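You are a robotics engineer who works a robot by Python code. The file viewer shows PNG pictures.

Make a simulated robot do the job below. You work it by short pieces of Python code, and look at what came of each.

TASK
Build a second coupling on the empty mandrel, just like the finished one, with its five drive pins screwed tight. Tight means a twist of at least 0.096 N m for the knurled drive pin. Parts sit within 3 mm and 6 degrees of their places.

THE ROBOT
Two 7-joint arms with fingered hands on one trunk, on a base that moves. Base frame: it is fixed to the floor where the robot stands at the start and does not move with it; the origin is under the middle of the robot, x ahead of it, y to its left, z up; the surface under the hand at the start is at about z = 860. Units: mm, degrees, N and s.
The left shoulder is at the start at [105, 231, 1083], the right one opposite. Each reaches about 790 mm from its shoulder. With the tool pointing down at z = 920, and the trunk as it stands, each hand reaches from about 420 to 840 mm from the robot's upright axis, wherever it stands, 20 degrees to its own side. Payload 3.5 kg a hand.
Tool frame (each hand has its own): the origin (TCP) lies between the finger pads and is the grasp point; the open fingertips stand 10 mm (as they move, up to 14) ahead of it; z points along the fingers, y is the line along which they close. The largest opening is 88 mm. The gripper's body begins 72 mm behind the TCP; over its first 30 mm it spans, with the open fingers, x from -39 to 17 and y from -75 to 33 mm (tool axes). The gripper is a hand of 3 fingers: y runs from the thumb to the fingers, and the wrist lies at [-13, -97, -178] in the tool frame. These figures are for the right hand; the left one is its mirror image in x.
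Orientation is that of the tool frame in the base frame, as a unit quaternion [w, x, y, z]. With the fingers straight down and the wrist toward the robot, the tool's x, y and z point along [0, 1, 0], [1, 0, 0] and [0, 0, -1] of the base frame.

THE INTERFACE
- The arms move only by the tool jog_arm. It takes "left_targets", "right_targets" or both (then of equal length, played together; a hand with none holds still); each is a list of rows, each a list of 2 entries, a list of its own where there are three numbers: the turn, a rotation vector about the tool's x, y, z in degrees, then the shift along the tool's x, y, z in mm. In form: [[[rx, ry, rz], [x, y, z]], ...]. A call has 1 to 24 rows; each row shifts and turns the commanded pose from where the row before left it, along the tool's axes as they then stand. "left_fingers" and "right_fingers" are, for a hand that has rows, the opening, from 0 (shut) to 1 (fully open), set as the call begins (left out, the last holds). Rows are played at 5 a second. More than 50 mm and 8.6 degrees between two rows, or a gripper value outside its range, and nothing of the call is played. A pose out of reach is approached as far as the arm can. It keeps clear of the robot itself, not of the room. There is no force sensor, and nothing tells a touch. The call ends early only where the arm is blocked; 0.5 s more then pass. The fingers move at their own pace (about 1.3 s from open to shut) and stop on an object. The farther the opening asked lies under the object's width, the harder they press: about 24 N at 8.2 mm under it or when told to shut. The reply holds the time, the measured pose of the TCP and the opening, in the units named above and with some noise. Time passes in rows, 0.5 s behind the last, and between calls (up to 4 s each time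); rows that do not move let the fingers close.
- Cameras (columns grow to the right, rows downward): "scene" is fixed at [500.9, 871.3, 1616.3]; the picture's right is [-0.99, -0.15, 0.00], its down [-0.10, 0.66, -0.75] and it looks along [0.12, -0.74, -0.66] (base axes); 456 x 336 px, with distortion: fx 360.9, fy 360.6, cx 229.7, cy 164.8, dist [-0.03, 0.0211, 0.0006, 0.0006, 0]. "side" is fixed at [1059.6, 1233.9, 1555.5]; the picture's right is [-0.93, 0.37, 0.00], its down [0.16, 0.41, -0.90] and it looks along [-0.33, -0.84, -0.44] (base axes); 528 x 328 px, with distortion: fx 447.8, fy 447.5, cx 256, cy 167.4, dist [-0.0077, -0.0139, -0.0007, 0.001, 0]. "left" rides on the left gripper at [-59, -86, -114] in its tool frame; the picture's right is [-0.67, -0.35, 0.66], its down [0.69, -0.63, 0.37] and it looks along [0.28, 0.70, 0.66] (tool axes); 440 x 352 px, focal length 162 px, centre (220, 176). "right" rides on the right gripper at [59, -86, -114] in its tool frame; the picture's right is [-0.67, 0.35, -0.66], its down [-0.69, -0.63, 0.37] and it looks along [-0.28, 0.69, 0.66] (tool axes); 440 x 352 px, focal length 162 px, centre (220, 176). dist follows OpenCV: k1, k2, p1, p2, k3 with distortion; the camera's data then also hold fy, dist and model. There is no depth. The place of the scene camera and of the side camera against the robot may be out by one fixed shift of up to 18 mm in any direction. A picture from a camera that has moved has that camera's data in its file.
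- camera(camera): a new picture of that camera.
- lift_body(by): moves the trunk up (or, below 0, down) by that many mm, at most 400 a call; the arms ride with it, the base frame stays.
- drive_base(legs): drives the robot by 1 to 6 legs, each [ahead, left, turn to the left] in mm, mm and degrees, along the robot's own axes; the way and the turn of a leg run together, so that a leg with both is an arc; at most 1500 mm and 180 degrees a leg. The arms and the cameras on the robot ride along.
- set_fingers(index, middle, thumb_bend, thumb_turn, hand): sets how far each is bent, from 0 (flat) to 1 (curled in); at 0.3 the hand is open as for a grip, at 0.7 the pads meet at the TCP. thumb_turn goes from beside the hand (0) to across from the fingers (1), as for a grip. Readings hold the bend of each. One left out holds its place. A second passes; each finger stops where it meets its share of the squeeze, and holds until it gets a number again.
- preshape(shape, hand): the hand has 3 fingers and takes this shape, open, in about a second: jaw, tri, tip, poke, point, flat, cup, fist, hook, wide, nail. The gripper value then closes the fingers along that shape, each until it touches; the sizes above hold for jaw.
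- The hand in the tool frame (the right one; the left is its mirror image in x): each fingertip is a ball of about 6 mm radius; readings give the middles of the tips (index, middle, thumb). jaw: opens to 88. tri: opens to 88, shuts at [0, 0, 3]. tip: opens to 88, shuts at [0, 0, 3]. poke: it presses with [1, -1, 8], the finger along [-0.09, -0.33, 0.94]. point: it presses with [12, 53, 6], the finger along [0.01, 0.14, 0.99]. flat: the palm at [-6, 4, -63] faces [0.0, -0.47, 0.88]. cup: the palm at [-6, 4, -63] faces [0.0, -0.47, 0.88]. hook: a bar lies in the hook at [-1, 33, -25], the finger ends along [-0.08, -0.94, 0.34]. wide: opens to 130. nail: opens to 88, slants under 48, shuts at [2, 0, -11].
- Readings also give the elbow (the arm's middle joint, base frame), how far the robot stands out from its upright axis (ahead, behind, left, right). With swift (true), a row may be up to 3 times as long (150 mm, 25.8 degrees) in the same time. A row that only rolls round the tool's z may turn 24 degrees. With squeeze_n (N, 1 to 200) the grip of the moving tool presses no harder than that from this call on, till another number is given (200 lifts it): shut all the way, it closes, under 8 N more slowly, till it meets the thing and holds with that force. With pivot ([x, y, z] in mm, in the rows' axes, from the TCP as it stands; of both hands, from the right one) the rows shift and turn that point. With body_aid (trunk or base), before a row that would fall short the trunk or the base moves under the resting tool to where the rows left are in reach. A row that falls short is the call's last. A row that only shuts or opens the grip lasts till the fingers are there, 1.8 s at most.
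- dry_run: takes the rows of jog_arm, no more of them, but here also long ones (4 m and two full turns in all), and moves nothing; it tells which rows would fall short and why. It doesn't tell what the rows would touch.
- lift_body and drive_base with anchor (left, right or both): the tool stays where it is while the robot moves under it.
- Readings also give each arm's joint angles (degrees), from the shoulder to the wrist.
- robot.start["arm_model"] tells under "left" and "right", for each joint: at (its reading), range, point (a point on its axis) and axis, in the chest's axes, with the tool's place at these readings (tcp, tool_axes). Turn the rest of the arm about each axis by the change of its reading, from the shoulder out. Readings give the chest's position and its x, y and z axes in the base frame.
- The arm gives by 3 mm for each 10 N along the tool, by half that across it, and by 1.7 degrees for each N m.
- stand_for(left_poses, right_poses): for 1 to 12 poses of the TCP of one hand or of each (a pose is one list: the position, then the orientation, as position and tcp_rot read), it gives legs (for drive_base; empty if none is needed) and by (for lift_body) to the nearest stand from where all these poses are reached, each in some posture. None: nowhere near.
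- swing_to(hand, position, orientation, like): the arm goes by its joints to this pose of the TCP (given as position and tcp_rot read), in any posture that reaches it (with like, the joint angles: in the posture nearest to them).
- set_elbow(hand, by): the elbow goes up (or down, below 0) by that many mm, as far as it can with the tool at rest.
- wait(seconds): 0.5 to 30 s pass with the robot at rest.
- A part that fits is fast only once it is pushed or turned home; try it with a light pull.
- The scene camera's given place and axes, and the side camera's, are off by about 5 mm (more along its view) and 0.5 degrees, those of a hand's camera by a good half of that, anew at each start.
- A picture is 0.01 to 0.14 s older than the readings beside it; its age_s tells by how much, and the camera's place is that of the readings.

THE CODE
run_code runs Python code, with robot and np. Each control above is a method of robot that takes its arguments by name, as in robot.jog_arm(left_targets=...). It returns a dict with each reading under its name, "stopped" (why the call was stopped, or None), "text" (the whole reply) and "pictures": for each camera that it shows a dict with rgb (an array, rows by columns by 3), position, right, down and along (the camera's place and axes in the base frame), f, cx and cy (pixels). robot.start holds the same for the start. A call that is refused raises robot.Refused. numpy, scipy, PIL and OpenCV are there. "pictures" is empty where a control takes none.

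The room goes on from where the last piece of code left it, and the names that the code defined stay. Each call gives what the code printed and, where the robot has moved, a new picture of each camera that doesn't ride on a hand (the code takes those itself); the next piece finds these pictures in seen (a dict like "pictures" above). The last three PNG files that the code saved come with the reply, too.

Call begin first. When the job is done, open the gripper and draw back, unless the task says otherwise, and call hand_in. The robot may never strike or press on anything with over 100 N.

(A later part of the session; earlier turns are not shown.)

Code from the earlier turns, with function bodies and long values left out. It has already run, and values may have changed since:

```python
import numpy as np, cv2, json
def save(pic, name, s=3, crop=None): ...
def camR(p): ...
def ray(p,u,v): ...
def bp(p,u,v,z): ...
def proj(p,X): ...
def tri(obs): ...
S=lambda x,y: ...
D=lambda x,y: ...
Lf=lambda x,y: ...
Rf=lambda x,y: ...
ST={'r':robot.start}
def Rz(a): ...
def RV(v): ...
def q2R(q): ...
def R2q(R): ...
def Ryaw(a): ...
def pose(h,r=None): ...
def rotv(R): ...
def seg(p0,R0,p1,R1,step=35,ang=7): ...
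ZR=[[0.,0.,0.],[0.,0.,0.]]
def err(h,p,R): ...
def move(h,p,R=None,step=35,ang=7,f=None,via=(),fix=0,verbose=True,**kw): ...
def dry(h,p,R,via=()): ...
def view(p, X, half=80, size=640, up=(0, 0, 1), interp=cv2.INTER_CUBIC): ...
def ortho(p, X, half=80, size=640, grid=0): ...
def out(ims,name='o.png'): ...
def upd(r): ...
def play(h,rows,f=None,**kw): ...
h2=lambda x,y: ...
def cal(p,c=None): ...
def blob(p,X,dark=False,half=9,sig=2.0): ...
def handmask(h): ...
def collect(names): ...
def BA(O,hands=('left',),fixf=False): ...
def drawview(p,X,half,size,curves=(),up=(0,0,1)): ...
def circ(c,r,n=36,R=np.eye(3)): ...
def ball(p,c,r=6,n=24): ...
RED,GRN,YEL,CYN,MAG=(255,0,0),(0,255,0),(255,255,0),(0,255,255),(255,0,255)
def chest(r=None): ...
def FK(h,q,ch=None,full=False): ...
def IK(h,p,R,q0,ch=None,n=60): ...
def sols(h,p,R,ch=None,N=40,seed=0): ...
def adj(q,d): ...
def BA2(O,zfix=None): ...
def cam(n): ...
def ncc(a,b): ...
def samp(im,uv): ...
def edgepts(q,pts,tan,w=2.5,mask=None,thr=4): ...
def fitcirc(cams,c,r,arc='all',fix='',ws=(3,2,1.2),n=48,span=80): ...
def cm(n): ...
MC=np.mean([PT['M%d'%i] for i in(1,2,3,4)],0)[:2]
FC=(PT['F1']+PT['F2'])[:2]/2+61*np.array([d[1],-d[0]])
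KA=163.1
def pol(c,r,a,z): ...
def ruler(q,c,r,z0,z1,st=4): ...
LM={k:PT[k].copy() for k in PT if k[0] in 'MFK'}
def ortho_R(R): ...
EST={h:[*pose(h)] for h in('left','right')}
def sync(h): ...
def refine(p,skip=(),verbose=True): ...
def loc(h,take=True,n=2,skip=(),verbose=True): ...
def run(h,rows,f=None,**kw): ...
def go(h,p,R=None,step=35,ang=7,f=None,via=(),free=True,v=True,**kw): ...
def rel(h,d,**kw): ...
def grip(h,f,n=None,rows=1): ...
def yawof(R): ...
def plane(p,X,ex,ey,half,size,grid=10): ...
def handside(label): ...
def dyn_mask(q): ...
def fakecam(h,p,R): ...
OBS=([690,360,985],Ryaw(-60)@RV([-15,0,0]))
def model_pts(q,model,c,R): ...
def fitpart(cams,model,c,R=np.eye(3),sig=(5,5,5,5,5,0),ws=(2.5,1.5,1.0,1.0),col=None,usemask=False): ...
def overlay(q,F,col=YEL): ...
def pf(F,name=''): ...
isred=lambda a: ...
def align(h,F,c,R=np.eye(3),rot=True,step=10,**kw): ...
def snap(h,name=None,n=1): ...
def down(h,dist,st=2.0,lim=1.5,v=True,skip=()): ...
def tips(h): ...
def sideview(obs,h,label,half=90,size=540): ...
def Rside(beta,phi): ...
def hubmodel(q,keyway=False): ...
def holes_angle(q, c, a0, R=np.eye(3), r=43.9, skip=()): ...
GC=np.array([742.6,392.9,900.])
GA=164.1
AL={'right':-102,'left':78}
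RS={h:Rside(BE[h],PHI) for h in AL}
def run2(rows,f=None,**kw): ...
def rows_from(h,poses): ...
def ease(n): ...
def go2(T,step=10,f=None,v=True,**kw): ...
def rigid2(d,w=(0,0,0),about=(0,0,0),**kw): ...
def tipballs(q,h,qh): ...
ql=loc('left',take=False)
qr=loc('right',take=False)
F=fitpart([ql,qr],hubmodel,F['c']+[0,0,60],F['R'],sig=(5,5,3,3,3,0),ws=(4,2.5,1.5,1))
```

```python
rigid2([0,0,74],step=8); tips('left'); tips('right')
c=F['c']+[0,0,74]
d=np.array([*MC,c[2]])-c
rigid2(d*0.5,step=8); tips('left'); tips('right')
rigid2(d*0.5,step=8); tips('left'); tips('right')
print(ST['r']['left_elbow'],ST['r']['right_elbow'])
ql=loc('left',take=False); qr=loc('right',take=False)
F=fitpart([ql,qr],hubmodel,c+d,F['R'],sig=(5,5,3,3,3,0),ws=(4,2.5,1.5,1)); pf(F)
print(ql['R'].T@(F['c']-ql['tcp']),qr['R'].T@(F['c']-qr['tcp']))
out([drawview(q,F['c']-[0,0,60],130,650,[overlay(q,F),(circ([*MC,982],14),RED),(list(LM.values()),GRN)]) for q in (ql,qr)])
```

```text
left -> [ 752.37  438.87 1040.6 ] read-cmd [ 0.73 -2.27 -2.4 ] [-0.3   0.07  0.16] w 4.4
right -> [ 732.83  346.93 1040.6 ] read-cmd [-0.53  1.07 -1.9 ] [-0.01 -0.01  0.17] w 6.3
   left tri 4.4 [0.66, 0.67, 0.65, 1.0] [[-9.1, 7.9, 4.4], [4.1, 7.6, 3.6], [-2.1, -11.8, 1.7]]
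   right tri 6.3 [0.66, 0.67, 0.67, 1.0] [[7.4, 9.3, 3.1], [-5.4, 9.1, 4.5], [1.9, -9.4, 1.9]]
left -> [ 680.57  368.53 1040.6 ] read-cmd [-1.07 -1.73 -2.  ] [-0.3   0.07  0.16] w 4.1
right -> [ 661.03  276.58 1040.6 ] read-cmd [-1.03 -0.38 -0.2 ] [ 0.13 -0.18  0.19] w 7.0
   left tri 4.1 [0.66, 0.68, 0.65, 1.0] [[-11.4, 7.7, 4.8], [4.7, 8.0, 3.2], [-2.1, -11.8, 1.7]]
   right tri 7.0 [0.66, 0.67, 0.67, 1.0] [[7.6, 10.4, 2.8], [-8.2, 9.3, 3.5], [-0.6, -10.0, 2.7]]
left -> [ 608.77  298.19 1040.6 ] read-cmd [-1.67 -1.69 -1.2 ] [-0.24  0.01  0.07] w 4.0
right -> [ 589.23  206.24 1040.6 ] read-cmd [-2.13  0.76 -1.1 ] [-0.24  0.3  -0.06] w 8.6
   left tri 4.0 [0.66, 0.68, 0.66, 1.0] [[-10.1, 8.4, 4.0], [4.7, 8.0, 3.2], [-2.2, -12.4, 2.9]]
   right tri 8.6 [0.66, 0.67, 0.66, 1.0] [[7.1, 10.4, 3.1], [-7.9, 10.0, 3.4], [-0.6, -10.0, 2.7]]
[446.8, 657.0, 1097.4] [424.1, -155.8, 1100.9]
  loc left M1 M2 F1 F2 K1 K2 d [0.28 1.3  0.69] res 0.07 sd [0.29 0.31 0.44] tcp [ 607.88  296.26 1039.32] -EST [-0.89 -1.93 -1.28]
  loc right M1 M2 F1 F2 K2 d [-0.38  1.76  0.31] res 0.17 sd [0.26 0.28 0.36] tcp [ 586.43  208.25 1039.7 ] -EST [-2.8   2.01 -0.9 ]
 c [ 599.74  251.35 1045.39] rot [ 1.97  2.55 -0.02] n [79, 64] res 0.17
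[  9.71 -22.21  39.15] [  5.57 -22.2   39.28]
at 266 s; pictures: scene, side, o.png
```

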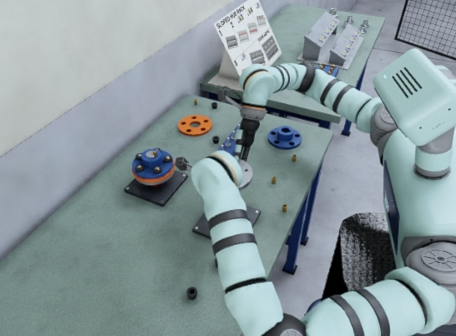

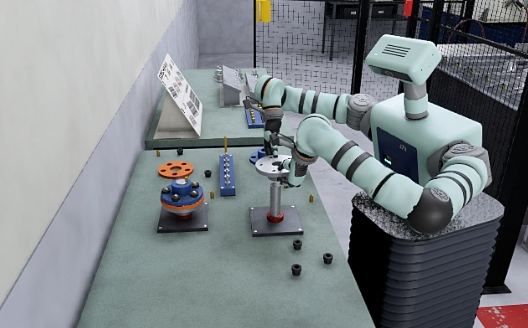

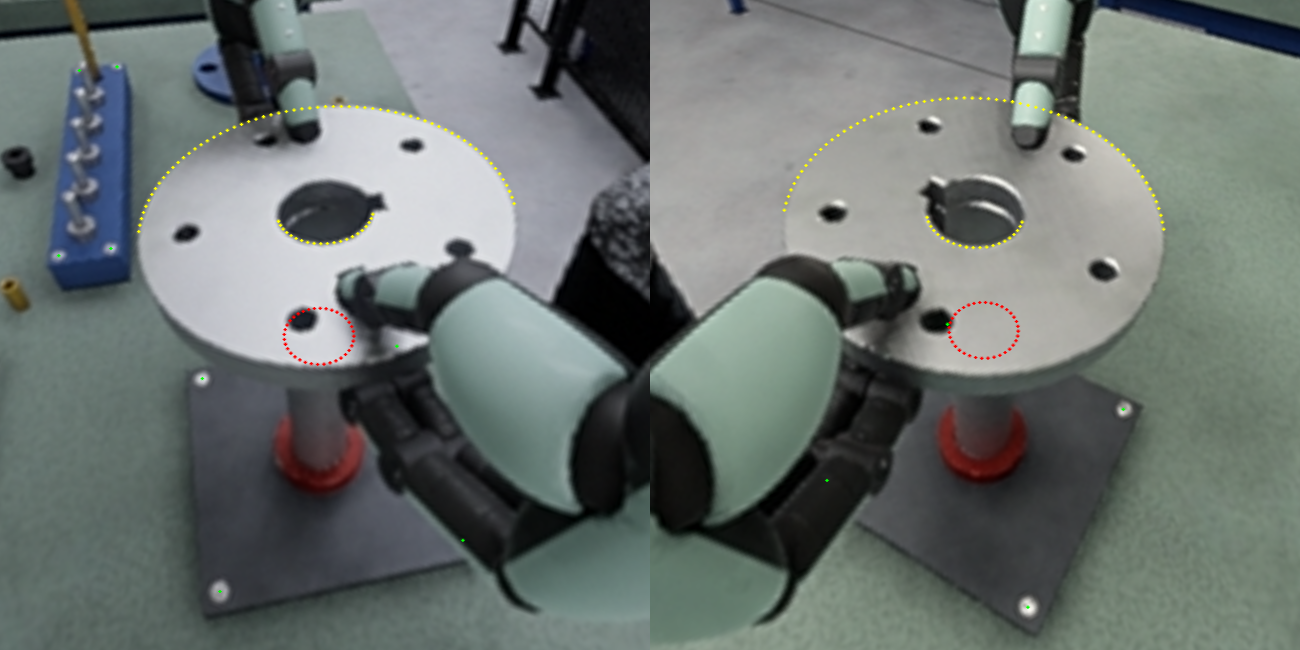

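```python
def hub2(q):
    m=[dict(t='c',z=-0.3,r=58.9,arc='far',span=100,ds=3),dict(t='c',z=0,r=15.6,arc='near',span=75),dict(t='c',z=-11.6,r=58.8,arc='near',span=75,ds=3)]
    for k in range(5): m.append(dict(t='c',z=0,r=4.5,arc='near',span=100,ds=1.5,off=pol((0,0),43.9,36+72*k,0)[:2]))
    return m
F=fitpart([ql,qr],hub2,F['c'],F['R']@Rz(GA),sig=(5,5,3,3,3,3)); 
def pfk(F,name=''):
    a=np.degrees(np.arctan2(F['R'][1,0],F['R'][0,0])); z=F['R'][:,2]
    print(name,'c',F['c'],'tilt',np.degrees(np.array([-z[1],z[0]])),'ang',round(a,2),'n',F['n'],'res',F['res'])
pfk(F)
for q in (ql,qr): pfk(fitpart([q],hub2,F['c'],F['R'],sig=(5,5,3,3,3,3)))
out([drawview(q,F['c'],70,600,[overlay(q,F)]) for q in (ql,qr)])
```

```text
c [ 599.75  251.6  1045.82] tilt [1.74 2.55] ang 162.72 n [156, 136] res 0.24
 c [ 599.89  250.61 1045.3 ] tilt [1.96 2.96] ang 161.94 n [158] res 0.19
 c [ 600.19  252.89 1045.06] tilt [1.66 3.21] ang 161.05 n [150] res 0.23
at 266 s; pictures: o.png
```

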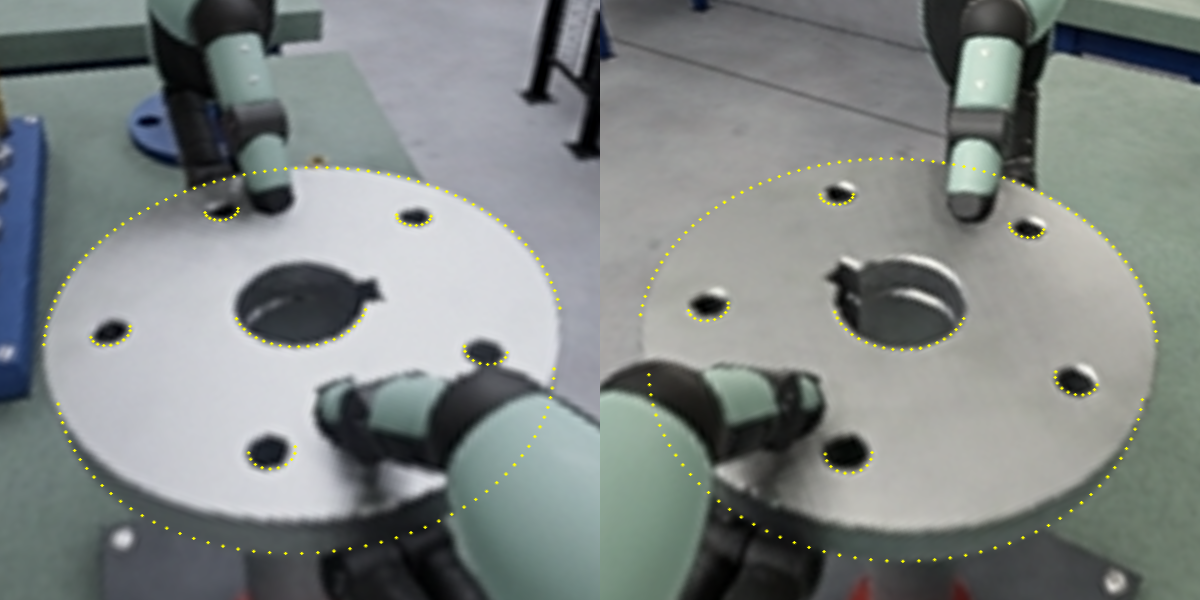

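```python
def hub2(q):
    m=[dict(t='c',z=-0.3,r=58.9,arc='far',span=100,ds=3),dict(t='c',z=0,r=15.4,arc='near',span=75),dict(t='c',z=-0.6,r=58.8,arc='near',span=65,ds=3)]
    for k in range(5): m.append(dict(t='c',z=0,r=4.1,arc='near',span=100,ds=1.5,off=pol((0,0),43.9,36+72*k,0)[:2]))
    return m
def align2(F,c,R,**kw):
    dR=R@F['R'].T
    return rigid2(np.array(c)-F['c'],rotv(dR),F['c'],**kw)
def meas(c,R,model=hub2,ws=(3,2,1.2,1),v=False):
    global ql,qr
    ql=loc('left',take=False,verbose=v); qr=loc('right',take=False,verbose=v)
    F=fitpart([ql,qr],model,c,R,sig=(5,5,3,3,3,3),ws=ws); pfk(F); print('    lag L',ql['tcp']-EST['left'][0],ql['nlm'],' R',qr['tcp']-EST['right'][0],qr['nlm'])
    return F
F=fitpart([ql,qr],hub2,F['c'],F['R'],sig=(5,5,3,3,3,3)); pfk(F)
RK=Rz(KA)
align2(F,[*MC,1036],RK,step=3,v=False)
F=meas([*MC,1036],RK)
align2(F,[*MC,1028],RK,step=3,v=False)
F=meas([*MC,1028],RK)
tips('left');tips('right')
qs=snap('side',n=3)
out([drawview(q,F['c'],70,450,[overlay(q,F)]) for q in (ql,qr)]+[drawview(qs,F['c']-[0,0,30],70,450,[])])
```

```text
c [ 599.83  251.68 1045.84] tilt [1.69 2.68] ang 161.89 n [162, 146] res 0.2
 c [ 603.07  253.26 1036.24] tilt [-0.31  0.54] ang 163.15 n [159, 136] res 0.18
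    lag L [-1.05 -1.21 -1.59] 6  R [-2.75  2.34 -0.26] 6
 c [ 602.8   251.97 1028.  ] tilt [ 0.05 -0.21] ang 163.06 n [161, 134] res 0.15
    lag L [-1.02 -1.44 -1.15] 5  R [-3.18  2.05 -0.8 ] 6
   left tri 4.0 [0.66, 0.68, 0.66, 1.0] [[-10.1, 8.4, 4.0], [4.7, 8.0, 3.2], [-2.2, -12.4, 2.9]]
   right tri 8.7 [0.67, 0.67, 0.66, 1.0] [[7.1, 10.4, 3.1], [-7.9, 10.0, 3.4], [-0.6, -10.0, 2.7]]
at 268 s; pictures: scene, side, o.png
```

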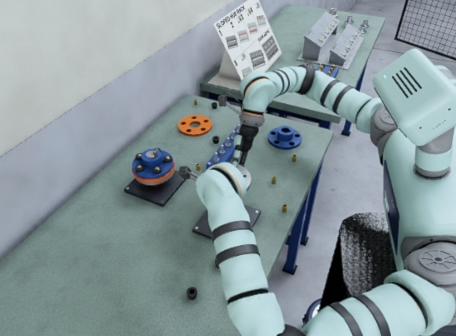

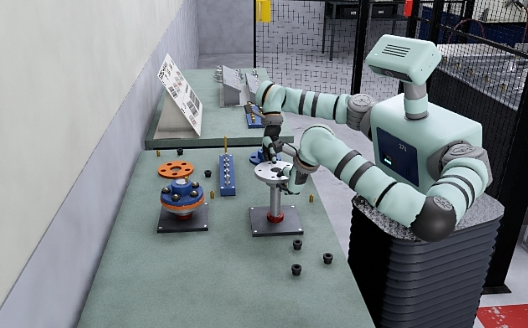

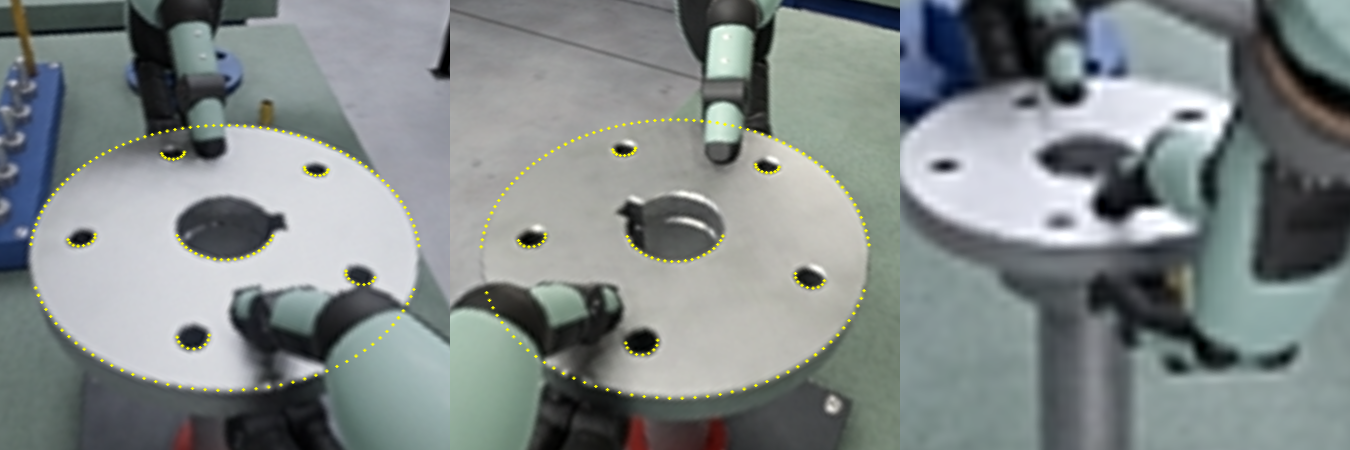

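```python
MC=np.array([603.25,252.55])
align2(F,[*MC,1025],RK,step=3,v=False); zc=1025
for i in range(7):
    rigid2([0,0,-2.5],v=False); zc-=2.5
    F=meas([*MC,zc+0.5],RK)
    if F['c'][2]-zc>2.2: print('lagging'); break
print(zc)
```

```text
c [ 603.71  252.75 1021.81] tilt [-0.4   1.49] ang 163.48 n [160, 141] res 0.2
    lag L [-0.1  -1.02 -1.46] 5  R [-2.47  2.39 -1.43] 6
 c [ 603.81  252.85 1020.23] tilt [-0.66  0.87] ang 164.03 n [161, 139] res 0.18
    lag L [-0.07 -0.86 -0.95] 5  R [-1.95  2.03 -0.39] 6
 c [ 604.44  252.44 1016.95] tilt [-0.45  1.51] ang 164.02 n [160, 136] res 0.19
    lag L [ 1.34 -1.69 -1.87] 5  R [-1.47  1.71 -1.17] 6
 c [ 603.84  252.59 1015.28] tilt [-0.43  0.45] ang 162.93 n [160, 137] res 0.18
    lag L [ 0.46 -1.31 -0.7 ] 5  R [-2.56  2.01 -0.81] 6
 c [ 603.66  252.35 1012.54] tilt [-0.2  -0.16] ang 162.86 n [160, 138] res 0.17
    lag L [-0.22 -1.92 -1.37] 5  R [-2.62  1.86 -1.1 ] 5
 c [ 603.48  252.87 1010.16] tilt [-0.45 -0.44] ang 163.27 n [161, 138] res 0.19
    lag L [-0.15 -1.42 -1.2 ] 5  R [-2.23  1.99 -0.57] 5
 c [ 603.09  252.45 1007.89] tilt [-0.66 -0.55] ang 163.79 n [160, 138] res 0.16
    lag L [-0.39 -1.2  -0.43] 5  R [-2.29  1.81 -0.75] 5
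1007.5
at 273 s; pictures: scene, side
```

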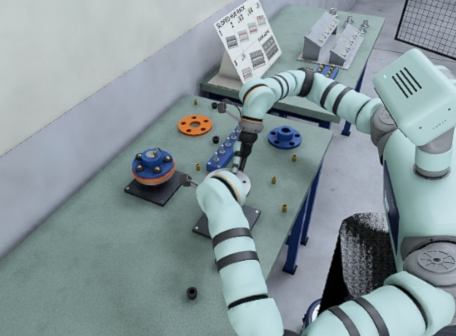

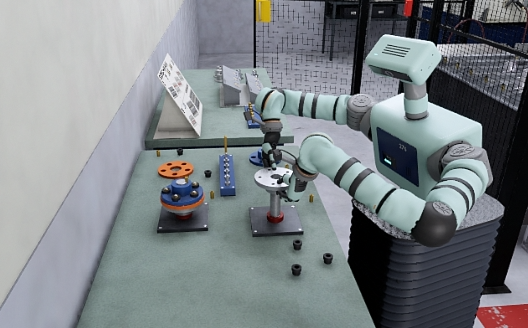

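```python
while zc>924:
    st=8 if zc>940 else 3
    rigid2([0,0,-st],step=3,v=False); zc-=st
    F=meas([*MC,max(zc+0.5,926)],RK)
    if F['c'][2]-zc>2.2: print('lagging'); break
print(zc,ST['r']['left_elbow'],ST['r']['right_elbow'])
out([drawview(q,F['c'],70,500,[overlay(q,F)]) for q in (ql,qr)])
```

```text
c [603.   252.34 999.8 ] tilt [-0.86 -0.89] ang 164.6 n [162, 138] res 0.17
    lag L [-0.6  -1.36 -0.72] 5  R [-2.34  1.74 -1.04] 4
 c [603.39 252.47 991.42] tilt [-0.36 -0.32] ang 164.82 n [152, 137] res 0.17
    lag L [-0.22 -1.39 -0.94] 5  R [-1.96  1.71 -1.29] 4
 c [603.51 252.37 983.25] tilt [-0.39 -0.12] ang 164.95 n [161, 137] res 0.19
    lag L [-0.32 -1.34 -0.96] 5  R [-1.65  1.65 -1.53] 4
 c [603.62 252.31 975.59] tilt [ 0.18 -0.01] ang 163.64 n [160, 148] res 0.17
    lag L [-0.32 -1.45 -1.4 ] 5  R [-2.36  1.09 -0.9 ] 3
 c [603.32 252.26 967.59] tilt [ 0.2  -0.23] ang 164.15 n [164, 140] res 0.18
    lag L [ 0.25 -1.16 -0.75] 5  R [-2.34  1.54 -1.59] 4
 c [603.81 252.48 959.36] tilt [0.34 0.19] ang 164.33 n [159, 153] res 0.2
    lag L [ 0.8  -1.13 -1.29] 5  R [-1.88  1.47 -1.73] 4
 c [603.58 252.18 951.06] tilt [-0. -0.] ang 164.62 n [157, 150] res 0.2
    lag L [ 0.26 -1.25 -1.36] 4  R [-1.8   1.1  -2.02] 4
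 c [603.72 252.29 943.6 ] tilt [0.46 0.09] ang 165.35 n [153, 146] res 0.19
    lag L [-0.27 -1.16 -0.8 ] 4  R [-0.77  0.89 -1.84] 4
 c [603.82 252.45 935.26] tilt [0.04 0.02] ang 164.95 n [151, 151] res 0.21
    lag L [ 0.21 -1.18 -1.73] 4  R [-1.27  0.41 -1.1 ] 3
 c [603.81 252.39 932.48] tilt [-0.1   0.09] ang 164.98 n [152, 147] res 0.19
    lag L [-0.33 -1.18 -1.57] 4  R [-1.07  0.68 -1.17] 3
 c [603.64 252.32 929.15] tilt [ 0.09 -0.29] ang 164.81 n [149, 143] res 0.18
    lag L [-0.45 -1.35 -1.75] 4  R [-1.38  0.45 -1.48] 3
 c [603.74 252.26 926.96] tilt [ 0.08 -0.08] ang 164.99 n [151, 143] res 0.17
    lag L [-0.27 -1.22 -0.97] 4  R [-0.97  0.72 -0.88] 3
 c [603.61 252.16 927.17] tilt [ 0.06 -0.07] ang 165.27 n [153, 143] res 0.2
    lag L [-0.23 -0.56  1.  ] 4  R [-0.99  0.35  0.55] 3
lagging
923.5 [435.2, 674.3, 1025.4] [412.1, -165.2, 1039.6]
at 285 s; pictures: scene, side, o.png
```

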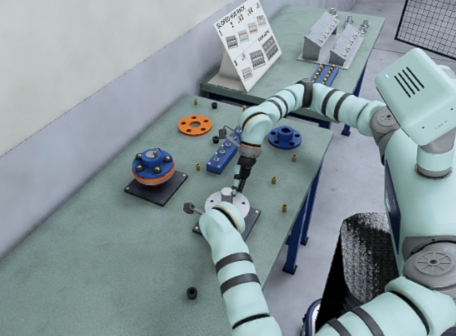

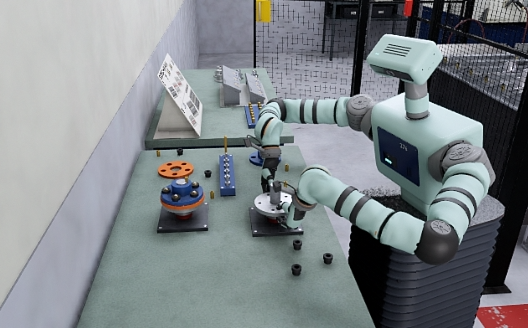

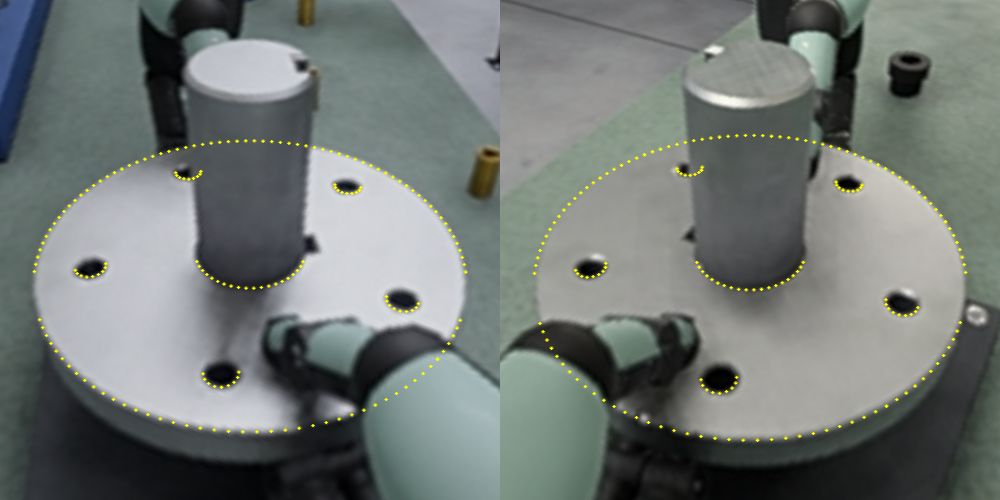

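```python
rigid2([0,0,3.5],v=False)
rigid2([0,0,0],[0,0,-2.2],[*MC,920],v=False)
rigid2([0,0,-2],v=False)
F=meas([*MC,927],RK)
dA=KA-np.degrees(np.arctan2(F['R'][1,0],F['R'][0,0]))
if abs(dA)>0.5:
    rigid2([0,0,0],[0,0,dA],[*MC,920],v=False); F=meas([*MC,927],RK)
run2({h:[ZR]*3 for h in AL},f=24/88); tips('left'); tips('right')
go2({h:(pol(MC,85,AL[h],921.5),EST[h][1]) for h in AL},step=6)
F=meas([*MC,927],RK,v=True)
go2({h:(pol(MC,100,AL[h],1060),EST[h][1]) for h in AL},step=25)
```

```text
c [603.35 252.37 927.22] tilt [ 0.13 -0.09] ang 163.11 n [153, 143] res 0.2
    lag L [ 0.19 -0.61  0.22] 4  R [-1.07  0.19  0.17] 2
   left tri 24.1 [0.59, 0.6, 0.59, 1.0] [[-7.1, 17.3, 3.9], [7.8, 17.7, 3.3], [-0.1, -18.2, 2.7]]
   right tri 24.7 [0.59, 0.59, 0.58, 1.0] [[7.2, 16.8, 3.8], [-7.7, 18.7, 2.8], [0.7, -18.8, 1.9]]
right -> [585.58 169.41 921.5 ] read-cmd [ 0.12 -2.11 -2.6 ] [-0.08  0.19  0.14] w 24.7
left -> [620.92 335.69 921.5 ] read-cmd [-0.12 -2.89 -1.3 ] [ 0.12 -0.11 -0.03] w 24.1
  loc left M1 F2 K1 K2 d [ 0.25  0.44 -0.75] res 0.16 sd [0.2  0.34 0.44] tcp [621.   333.94 919.79] -EST [ 0.08 -1.75 -1.71]
  loc right M1 M2 F1 K2 d [-1.34  2.5  -0.22] res 0.15 sd [0.11 0.14 0.25] tcp [584.63 169.81 919.71] -EST [-0.94  0.4  -1.79]
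 c [603.33 252.33 927.34] tilt [ 0.2  -0.03] ang 163.3 n [159, 156] res 0.21
    lag L [ 0.08 -1.75 -1.71] 4  R [-0.94  0.4  -1.79] 4
right -> [ 582.46  154.74 1060.  ] read-cmd [ 0.84 -0.04 -0.9 ] [-0.08  0.19  0.14] w 24.7
left -> [ 624.04  350.36 1060.  ] read-cmd [-0.84 -1.66 -1.2 ] [ 0.12 -0.11 -0.03] w 24.1
at 293 s; pictures: scene, side
```

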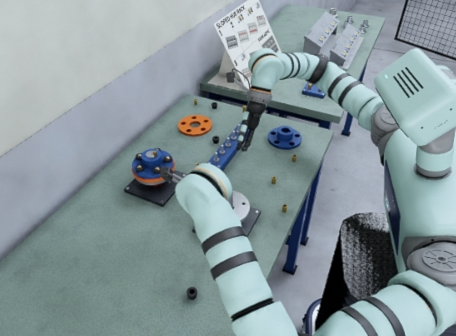

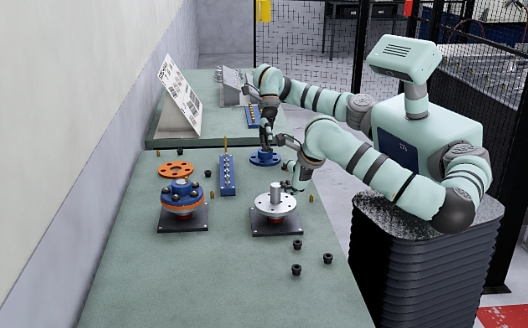

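```python
go2({'right':(np.array([600,40,1200.]),EST['right'][1]),'left':(np.array([610,520,1200.]),EST['left'][1])},step=35)
def to_down(h,pp,yw):
    q,e=IK(h,pp,Ryaw(yw),[115,75,-55,95,130,-115,80]); print(q,e)
    r=upd(robot.swing_to(hand=h,position=[float(a) for a in pp],orientation=R2q(Ryaw(yw)),like=[float(a) for a in q])); sync(h)
    print(r[h+'_joint angles'],r[h+'_position'],r[h+'_elbow'])
to_down('right',[600,0,1200],5)
to_down('left',[610,540,1200],-5)
go('right',[640,-190,1010],Ryaw(-17),via=[([640,-190,1100],Ryaw(-17))],f=0.35); qa=loc('right')
go('right',[590,-215,990],Ryaw(-30)); qb=loc('right')
K0=np.array([611,-160,972.])
out([drawview(q,K0,22,400,[]) for q in (qa,qb,cam('RC2'))]+[drawview(cam('L1'),pol(FC,15,KA,994),22,400,[])])
```

```text
right -> [ 600.   40. 1200.] read-cmd [ 0.1 -0.2 -3.2] [-0.08  0.19  0.14] w 24.7
left -> [ 610.  520. 1200.] read-cmd [-0.8 -0.3 -1.6] [ 0.12 -0.04  0.06] w 24.1
[ 117.87   81.8   -54.31   95.37  133.64 -119.88   78.93] 0.04338748588506321
[119.0, 82.7, -56.3, 96.3, 133.9, -118.3, 78.7] [599.8, 1.0, 1200.4] [341.5, -191.5, 1209.3]
[ 116.69   80.64  -54.27   93.66  131.89 -118.99   77.54] 0.03344764379877836
[118.2, 81.7, -55.8, 94.4, 132.3, -118.2, 77.4] [609.5, 540.3, 1199.7] [348.9, 724.7, 1208.4]
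right -> [ 640. -190. 1010.] read-cmd [ 0.5 -2.2 -0. ] [-0.25 -0.04  0.17] w 30.5
  loc right K3 d [-0.28  0.77 -0.23] res 0.03 sd [0.23 0.31 0.77] tcp [ 640.27 -191.74 1010.93] -EST [ 0.1  -0.97  0.93]
right -> [ 590. -215.  990.] read-cmd [ 0.4 -0.6  0.7] [-0.04 -0.16  0.26] w 30.5
  loc right K3 K4 d [-0.4   0.47 -0.17] res 0.03 sd [0.27 0.25 0.69] tcp [ 589.99 -214.79  989.28] -EST [-0.01  0.21 -0.72]
at 307 s; pictures: scene, side, o.png
```

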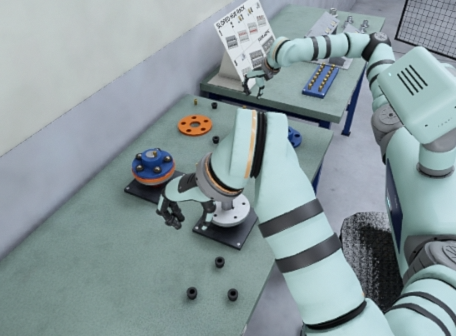

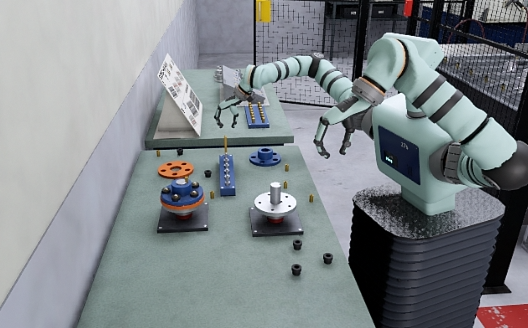

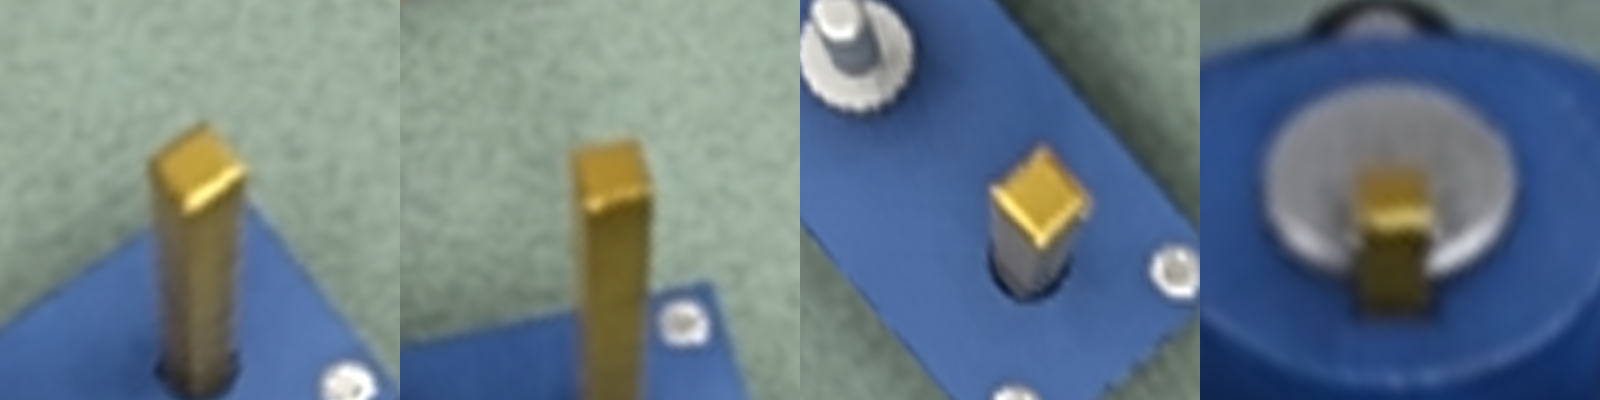

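```python
def vray(q,X,half,size,u,v,up=(0,0,1)):
    # pixel of a drawview picture -> (camera, u, v) in the real picture
    o=np.array(q['position'],float); X=np.array(X,float); a=(X-o); a/=np.linalg.norm(a); rt=np.cross(a,up); rt/=np.linalg.norm(rt); dn=np.cross(a,rt)
    G=X+(u-(size-1)/2)*2*half/size*rt+(v-(size-1)/2)*2*half/size*dn
    return (q,*proj(q,G)[0])
KT,e=tri([vray(qa,K0,22,400,197,167),vray(qb,K0,22,400,211,174),vray(cam('RC2'),K0,22,400,241,197)]); print(KT,e)
X1=pol(FC,15,KA,994)
KM,e=tri([vray(cam('L1'),X1,22,400,194,194),vray(cam('L3'),[*FC,940],75,800,404,158)]); print(KM,e,'rel',Rz(-KA)@(KM-[*FC,0]))
def sq(c,a,b,ang,n=6):
    t=np.linspace(-1,1,n); P_=np.vstack([np.c_[t*a,0*t+b],np.c_[t*a,0*t-b],np.c_[0*t+a,t*b],np.c_[0*t-a,t*b]]); return np.c_[P_,np.zeros(len(P_))]@Rz(ang).T+c
def orth2(q,X,half,size,curves=(),ang=0):
    R=Rz(ang); im=np.ascontiguousarray(plane(q,X,-R[:,1],-R[:,0],half,size)); s=size/2/half
    for pts,col in curves:
        for p in (np.array(pts)-X)@R: cv2.circle(im,(int(((size-1)/2-p[1]*s)*8),int(((size-1)/2-p[0]*s)*8)),8,col,-1,cv2.LINE_AA,3)
    return im
out([orth2(q,KT,10,300,[(sq(KT,4,4,KA),MAG)],KA-180) for q in (qa,qb,cam('RC2'),cam('RC3'))]+[orth2(cam('L1'),KM,10,300,[(sq(KM,4,4,KA),MAG)],KA-180)])
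```

```text
[ 614.01 -163.49  970.2 ] [0.04, 0.21, 0.18]
[826.74 143.5  994.21] [0.16, 0.16] rel [ 14.38  -0.43 994.21]
at 307 s; pictures: o.png
```

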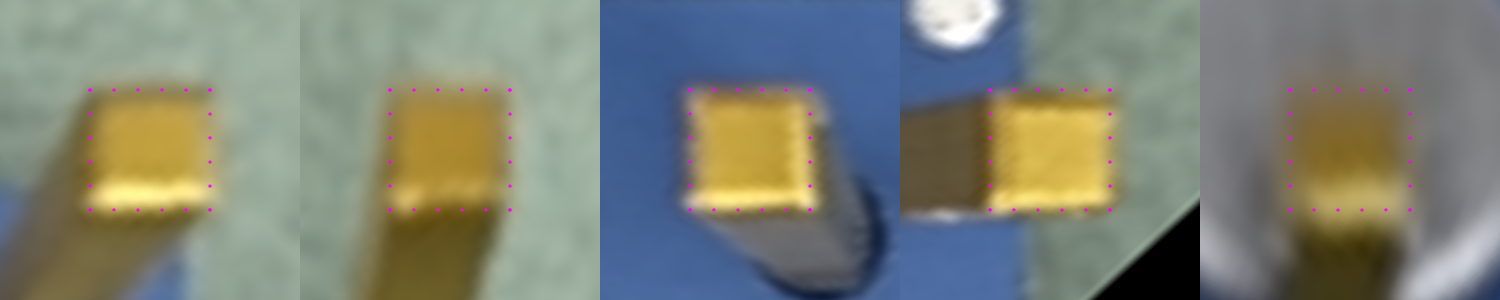

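```python
YK=KA-180
go('right',[KT[0],KT[1],1000],Ryaw(YK),f=26/88); q=loc('right')
go('right',[KT[0],KT[1],966.5],Ryaw(YK),step=10); q=loc('right')
def KEYM(L):
    def f(q,c=None):
        return m
    return f
tips('right')
ims=[drawview(q,KT-[0,0,10],35,400,[(sq(KT,4,4,KA),MAG),([q['tcp']],GRN)])]
grip('right',0.0,12,rows=1); grip('right',0.0,rows=2); q=loc('right',take=False)
ims.append(drawview(q,KT-[0,0,10],35,400,[(sq(KT,4,4,KA),MAG),([q['tcp']],GRN)]))
rel('right',[0,0,35],step=5); q=loc('right',take=False); tips('right')
ims.append(drawview(q,KT+[0,0,25],35,400,[(sq(KT+[0,0,35],4,4,KA),MAG),([q['tcp']],GRN)]))
ims.append(drawview(q,KT+[0,0,-30],70,400,[(sq(KT+[0,0,35],4,4,KA),MAG),(sq(KT+[0,0,35-108],4,4,KA),MAG)]))
out(ims)
```

```text
right -> [ 614.01 -163.49 1000.  ] read-cmd [ 1.09 -0.11  1.3 ] [ 0.28  0.2  -0.03] w 26.9
  loc right K3 d [-0.53  0.38 -0.25] res 0.03 sd [0.27 0.37 0.74] tcp [ 614.4  -163.47 1001.65] -EST [0.39 0.02 1.65]
right -> [ 614.01 -163.49  966.5 ] read-cmd [-0.01  0.19 -1.  ] [ 0.18  0.14 -0.09] w 26.7
  loc right K3 d [1.41 0.47 0.1 ] res 0.06 sd [0.25 0.39 0.71] tcp [ 614.08 -162.59  966.14] -EST [ 0.07  0.9  -0.36]
   right tri 26.7 [0.58, 0.59, 0.57, 1.0] [[7.9, 19.4, 3.0], [-6.8, 18.8, 2.9], [-1.1, -20.4, 2.0]]
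  grip right 2.5 [[6.9, -0.2, 2.9], [-7.8, 6.9, 2.5], [0.4, -6.3, 1.1]]
  grip right 2.0 [[6.5, 0.6, 3.4], [-7.7, 6.0, 2.9], [1.2, -8.0, 2.7]]
  loc right K3 d [1.36 0.52 0.06] res 0.06 sd [0.25 0.39 0.71] tcp [ 614.03 -162.57  966.05] -EST [-0.05  0.23 -0.27]
right -> [ 614.08 -162.8  1001.32] read-cmd [ 0.22 -1.1   0.38] [-0.24  0.04 -0.05] w 0.1
  loc right K3 d [ 0.49  1.1  -0.35] res 0.06 sd [0.26 0.37 0.74] tcp [ 615.01 -163.77 1000.39] -EST [ 0.94 -0.97 -0.93]
   right tri 0.1 [0.72, 0.69, 0.68, 1.0] [[5.9, -1.6, 1.4], [-6.4, 7.5, 4.0], [-0.4, -5.7, 0.5]]
at 313 s; pictures: scene, side, o.png
```

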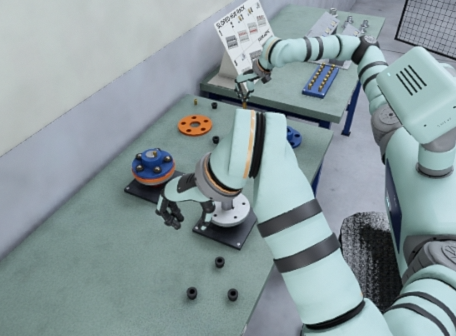

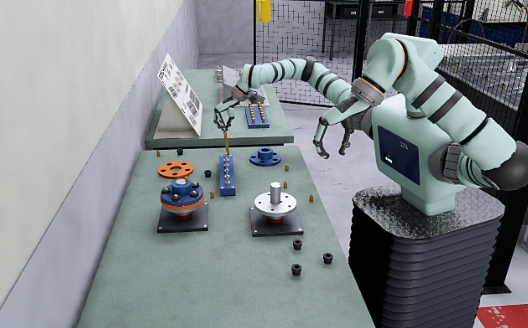

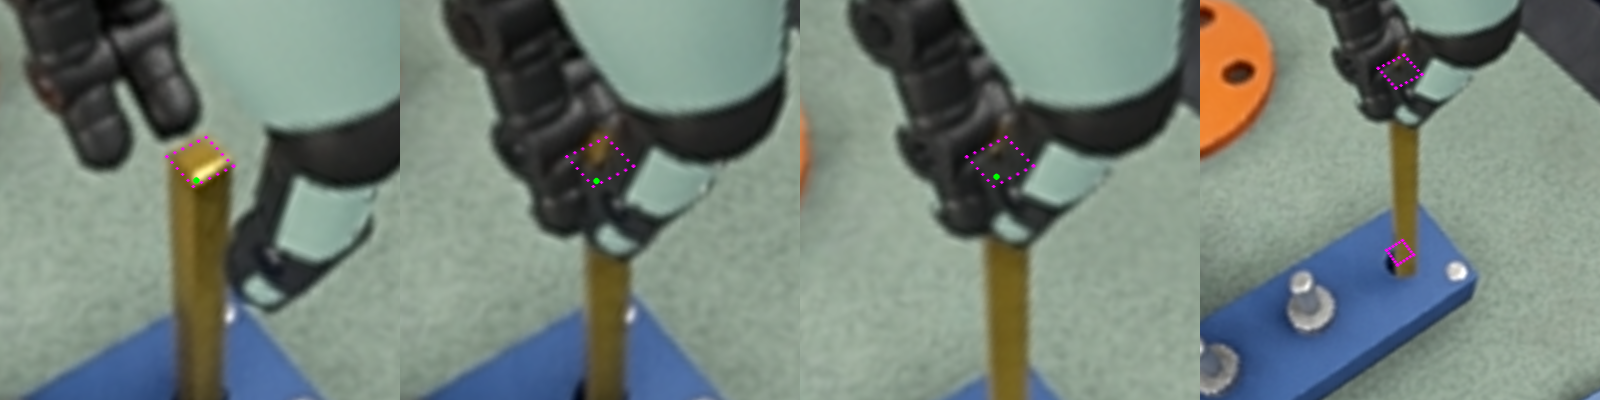

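```python
upd(robot.wait(seconds=1.5)); tips('right')
q=loc('right',take=False,n=4)
qs=snap('side',n=4); qc=snap('scene',n=4)
out([drawview(q,KT+[0,0,25],22,500,[(ball(q,q['tcp']+q['R']@np.array(t)),RED) for t in ST['r']['right_fingertips']]),drawview(q,[KT[0],KT[1],900],25,500,[]),drawview(qs,KT+[0,0,-10],80,500,[])])
```

```text
right tri 0.2 [0.72, 0.68, 0.68, 1.0] [[5.9, -1.6, 1.4], [-6.4, 7.0, 3.9], [0.0, -6.9, 1.0]]
  loc right K3 d [ 0.38  1.01 -0.33] res 0.05 sd [0.26 0.37 0.74] tcp [ 614.98 -163.78 1000.01] -EST [ 0.9  -0.98 -1.32]
at 315 s; pictures: scene, side, o.png
```

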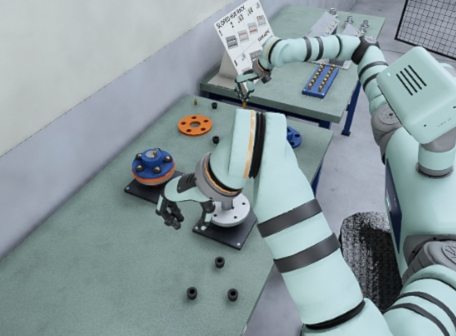

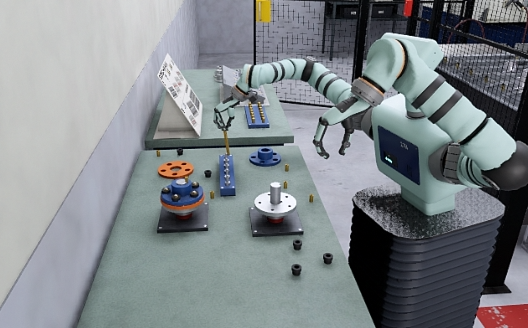

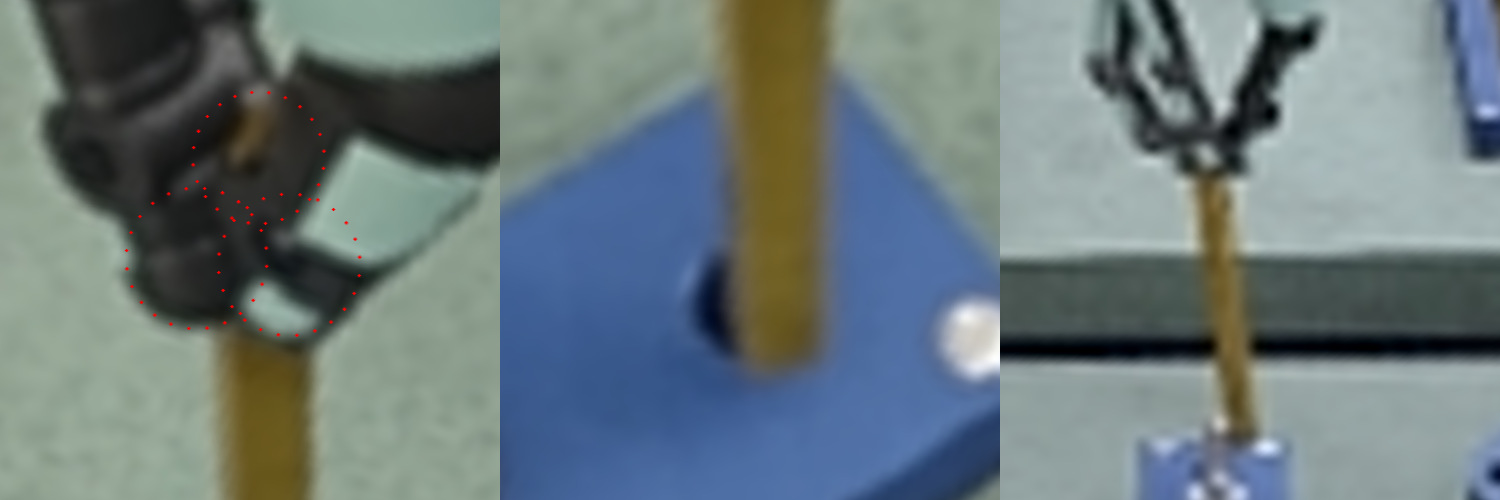

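```python
go('right',[612,-163,1050],None,step=8); tips('right')
go('left',*OBS,via=[([690,420,1100],OBS[1])],f=0.1)
go('right',[560,60,1050],Ryaw(10),step=15,ang=3); tips('right')
go('right',[520,235,1050],Ryaw(35),step=15,ang=3); tips('right')
qr=loc('right',n=3); ql=loc('left',n=3)
X=qr['tcp']-[0,0,50]
out([drawview(q,X,70,600,[([qr['tcp']],GRN)]) for q in (qr,ql)])
```

```text
right -> [ 612. -163. 1050.] read-cmd [-0.6 -1.  -0.9] [-0.15  0.1   0.11] w 0.1
   right tri 0.1 [0.72, 0.7, 0.69, 1.0] [[6.2, -2.8, 2.2], [-9.7, 5.1, 2.9], [1.0, -6.3, 2.0]]
left -> [690. 360. 985.] read-cmd [ 0.4 -0.6 -0. ] [ 0.26  0.39 -0.1 ] w 10.0
right -> [ 560.   60. 1050.] read-cmd [-0.4 -0.1 -0.2] [-0.13  0.56 -0.02] w 0.1
   right tri 0.1 [0.73, 0.69, 0.7, 1.0] [[5.1, -5.1, 0.7], [-9.1, 6.3, 5.1], [0.3, -6.0, 2.3]]
right -> [ 520.  235. 1050.] read-cmd [-0.5 -2.6 -2.6] [ 0.1  -0.05 -0.03] w 0.1
   right tri 0.1 [0.73, 0.69, 0.69, 1.0] [[5.1, -6.1, -0.2], [-7.9, 7.2, 3.4], [-1.1, -6.4, 2.2]]
  loc right M3 M4 F2 K1 K2 d [ 1.28 -0.95 -1.74] res 0.16 sd [0.3  0.32 0.4 ] tcp [ 520.48  234.18 1047.8 ] -EST [ 0.66  0.09 -1.29]
  loc left M1 M3 M4 F2 K1 K2 d [-0.66  0.32  0.15] res 0.15 sd [0.18 0.19 0.32] tcp [690.37 360.24 984.82] -EST [ 0.23  0.45 -0.18]
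at 328 s; pictures: scene, side, o.png
```

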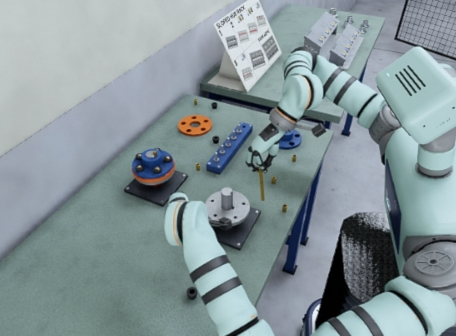

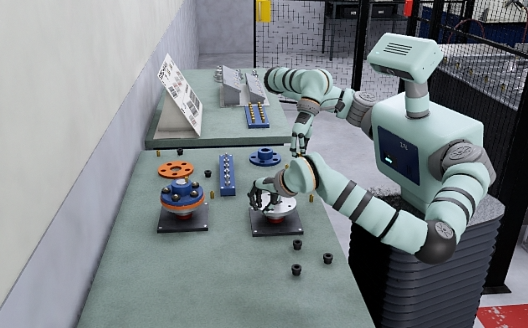

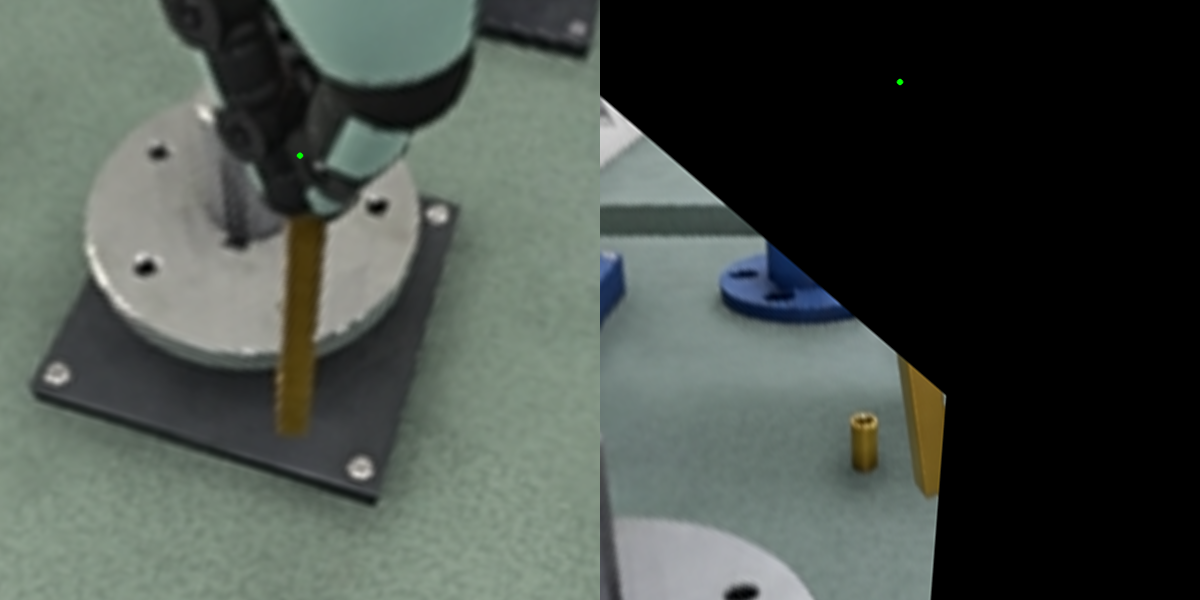

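```python
OB2=([640,350,1005],Ryaw(-92)@RV([-28,0,0]))
go2({'left':(np.array(OB2[0],float),OB2[1]),'right':(np.array([545,260,1050.]),EST['right'][1])},step=7); tips('right')
qr=loc('right',n=3); ql=loc('left',n=3)
X=qr['tcp']-[0,0,50]
out([drawview(q,X,70,600,[([qr['tcp']],GRN)]) for q in (qr,ql)])
```

```text
left -> [ 640.  350. 1005.] read-cmd [-2.4 -0.3  0.8] [-0.24  0.03  0.22] w 10.0
right -> [ 545.  260. 1050.] read-cmd [0.9 1.  0.7] [-0.52 -0.15  0.11] w 0.1
   right tri 0.1 [0.74, 0.69, 0.69, 1.0] [[5.1, -6.1, -0.2], [-7.9, 7.2, 3.4], [-1.5, -6.9, 1.9]]
  loc right M3 M4 F2 K1 K2 d [ 1.44 -0.45 -1.28] res 0.05 sd [0.27 0.29 0.42] tcp [ 546.03  260.41 1049.93] -EST [ 1.03  0.41 -0.07]
  loc left M3 M4 K1 K2 d [ 1.24 -0.19 -0.89] res 0.21 sd [0.25 0.36 0.47] tcp [ 638.75  349.15 1005.33] -EST [-1.25 -0.85  0.33]
at 330 s; pictures: scene, side, o.png
```

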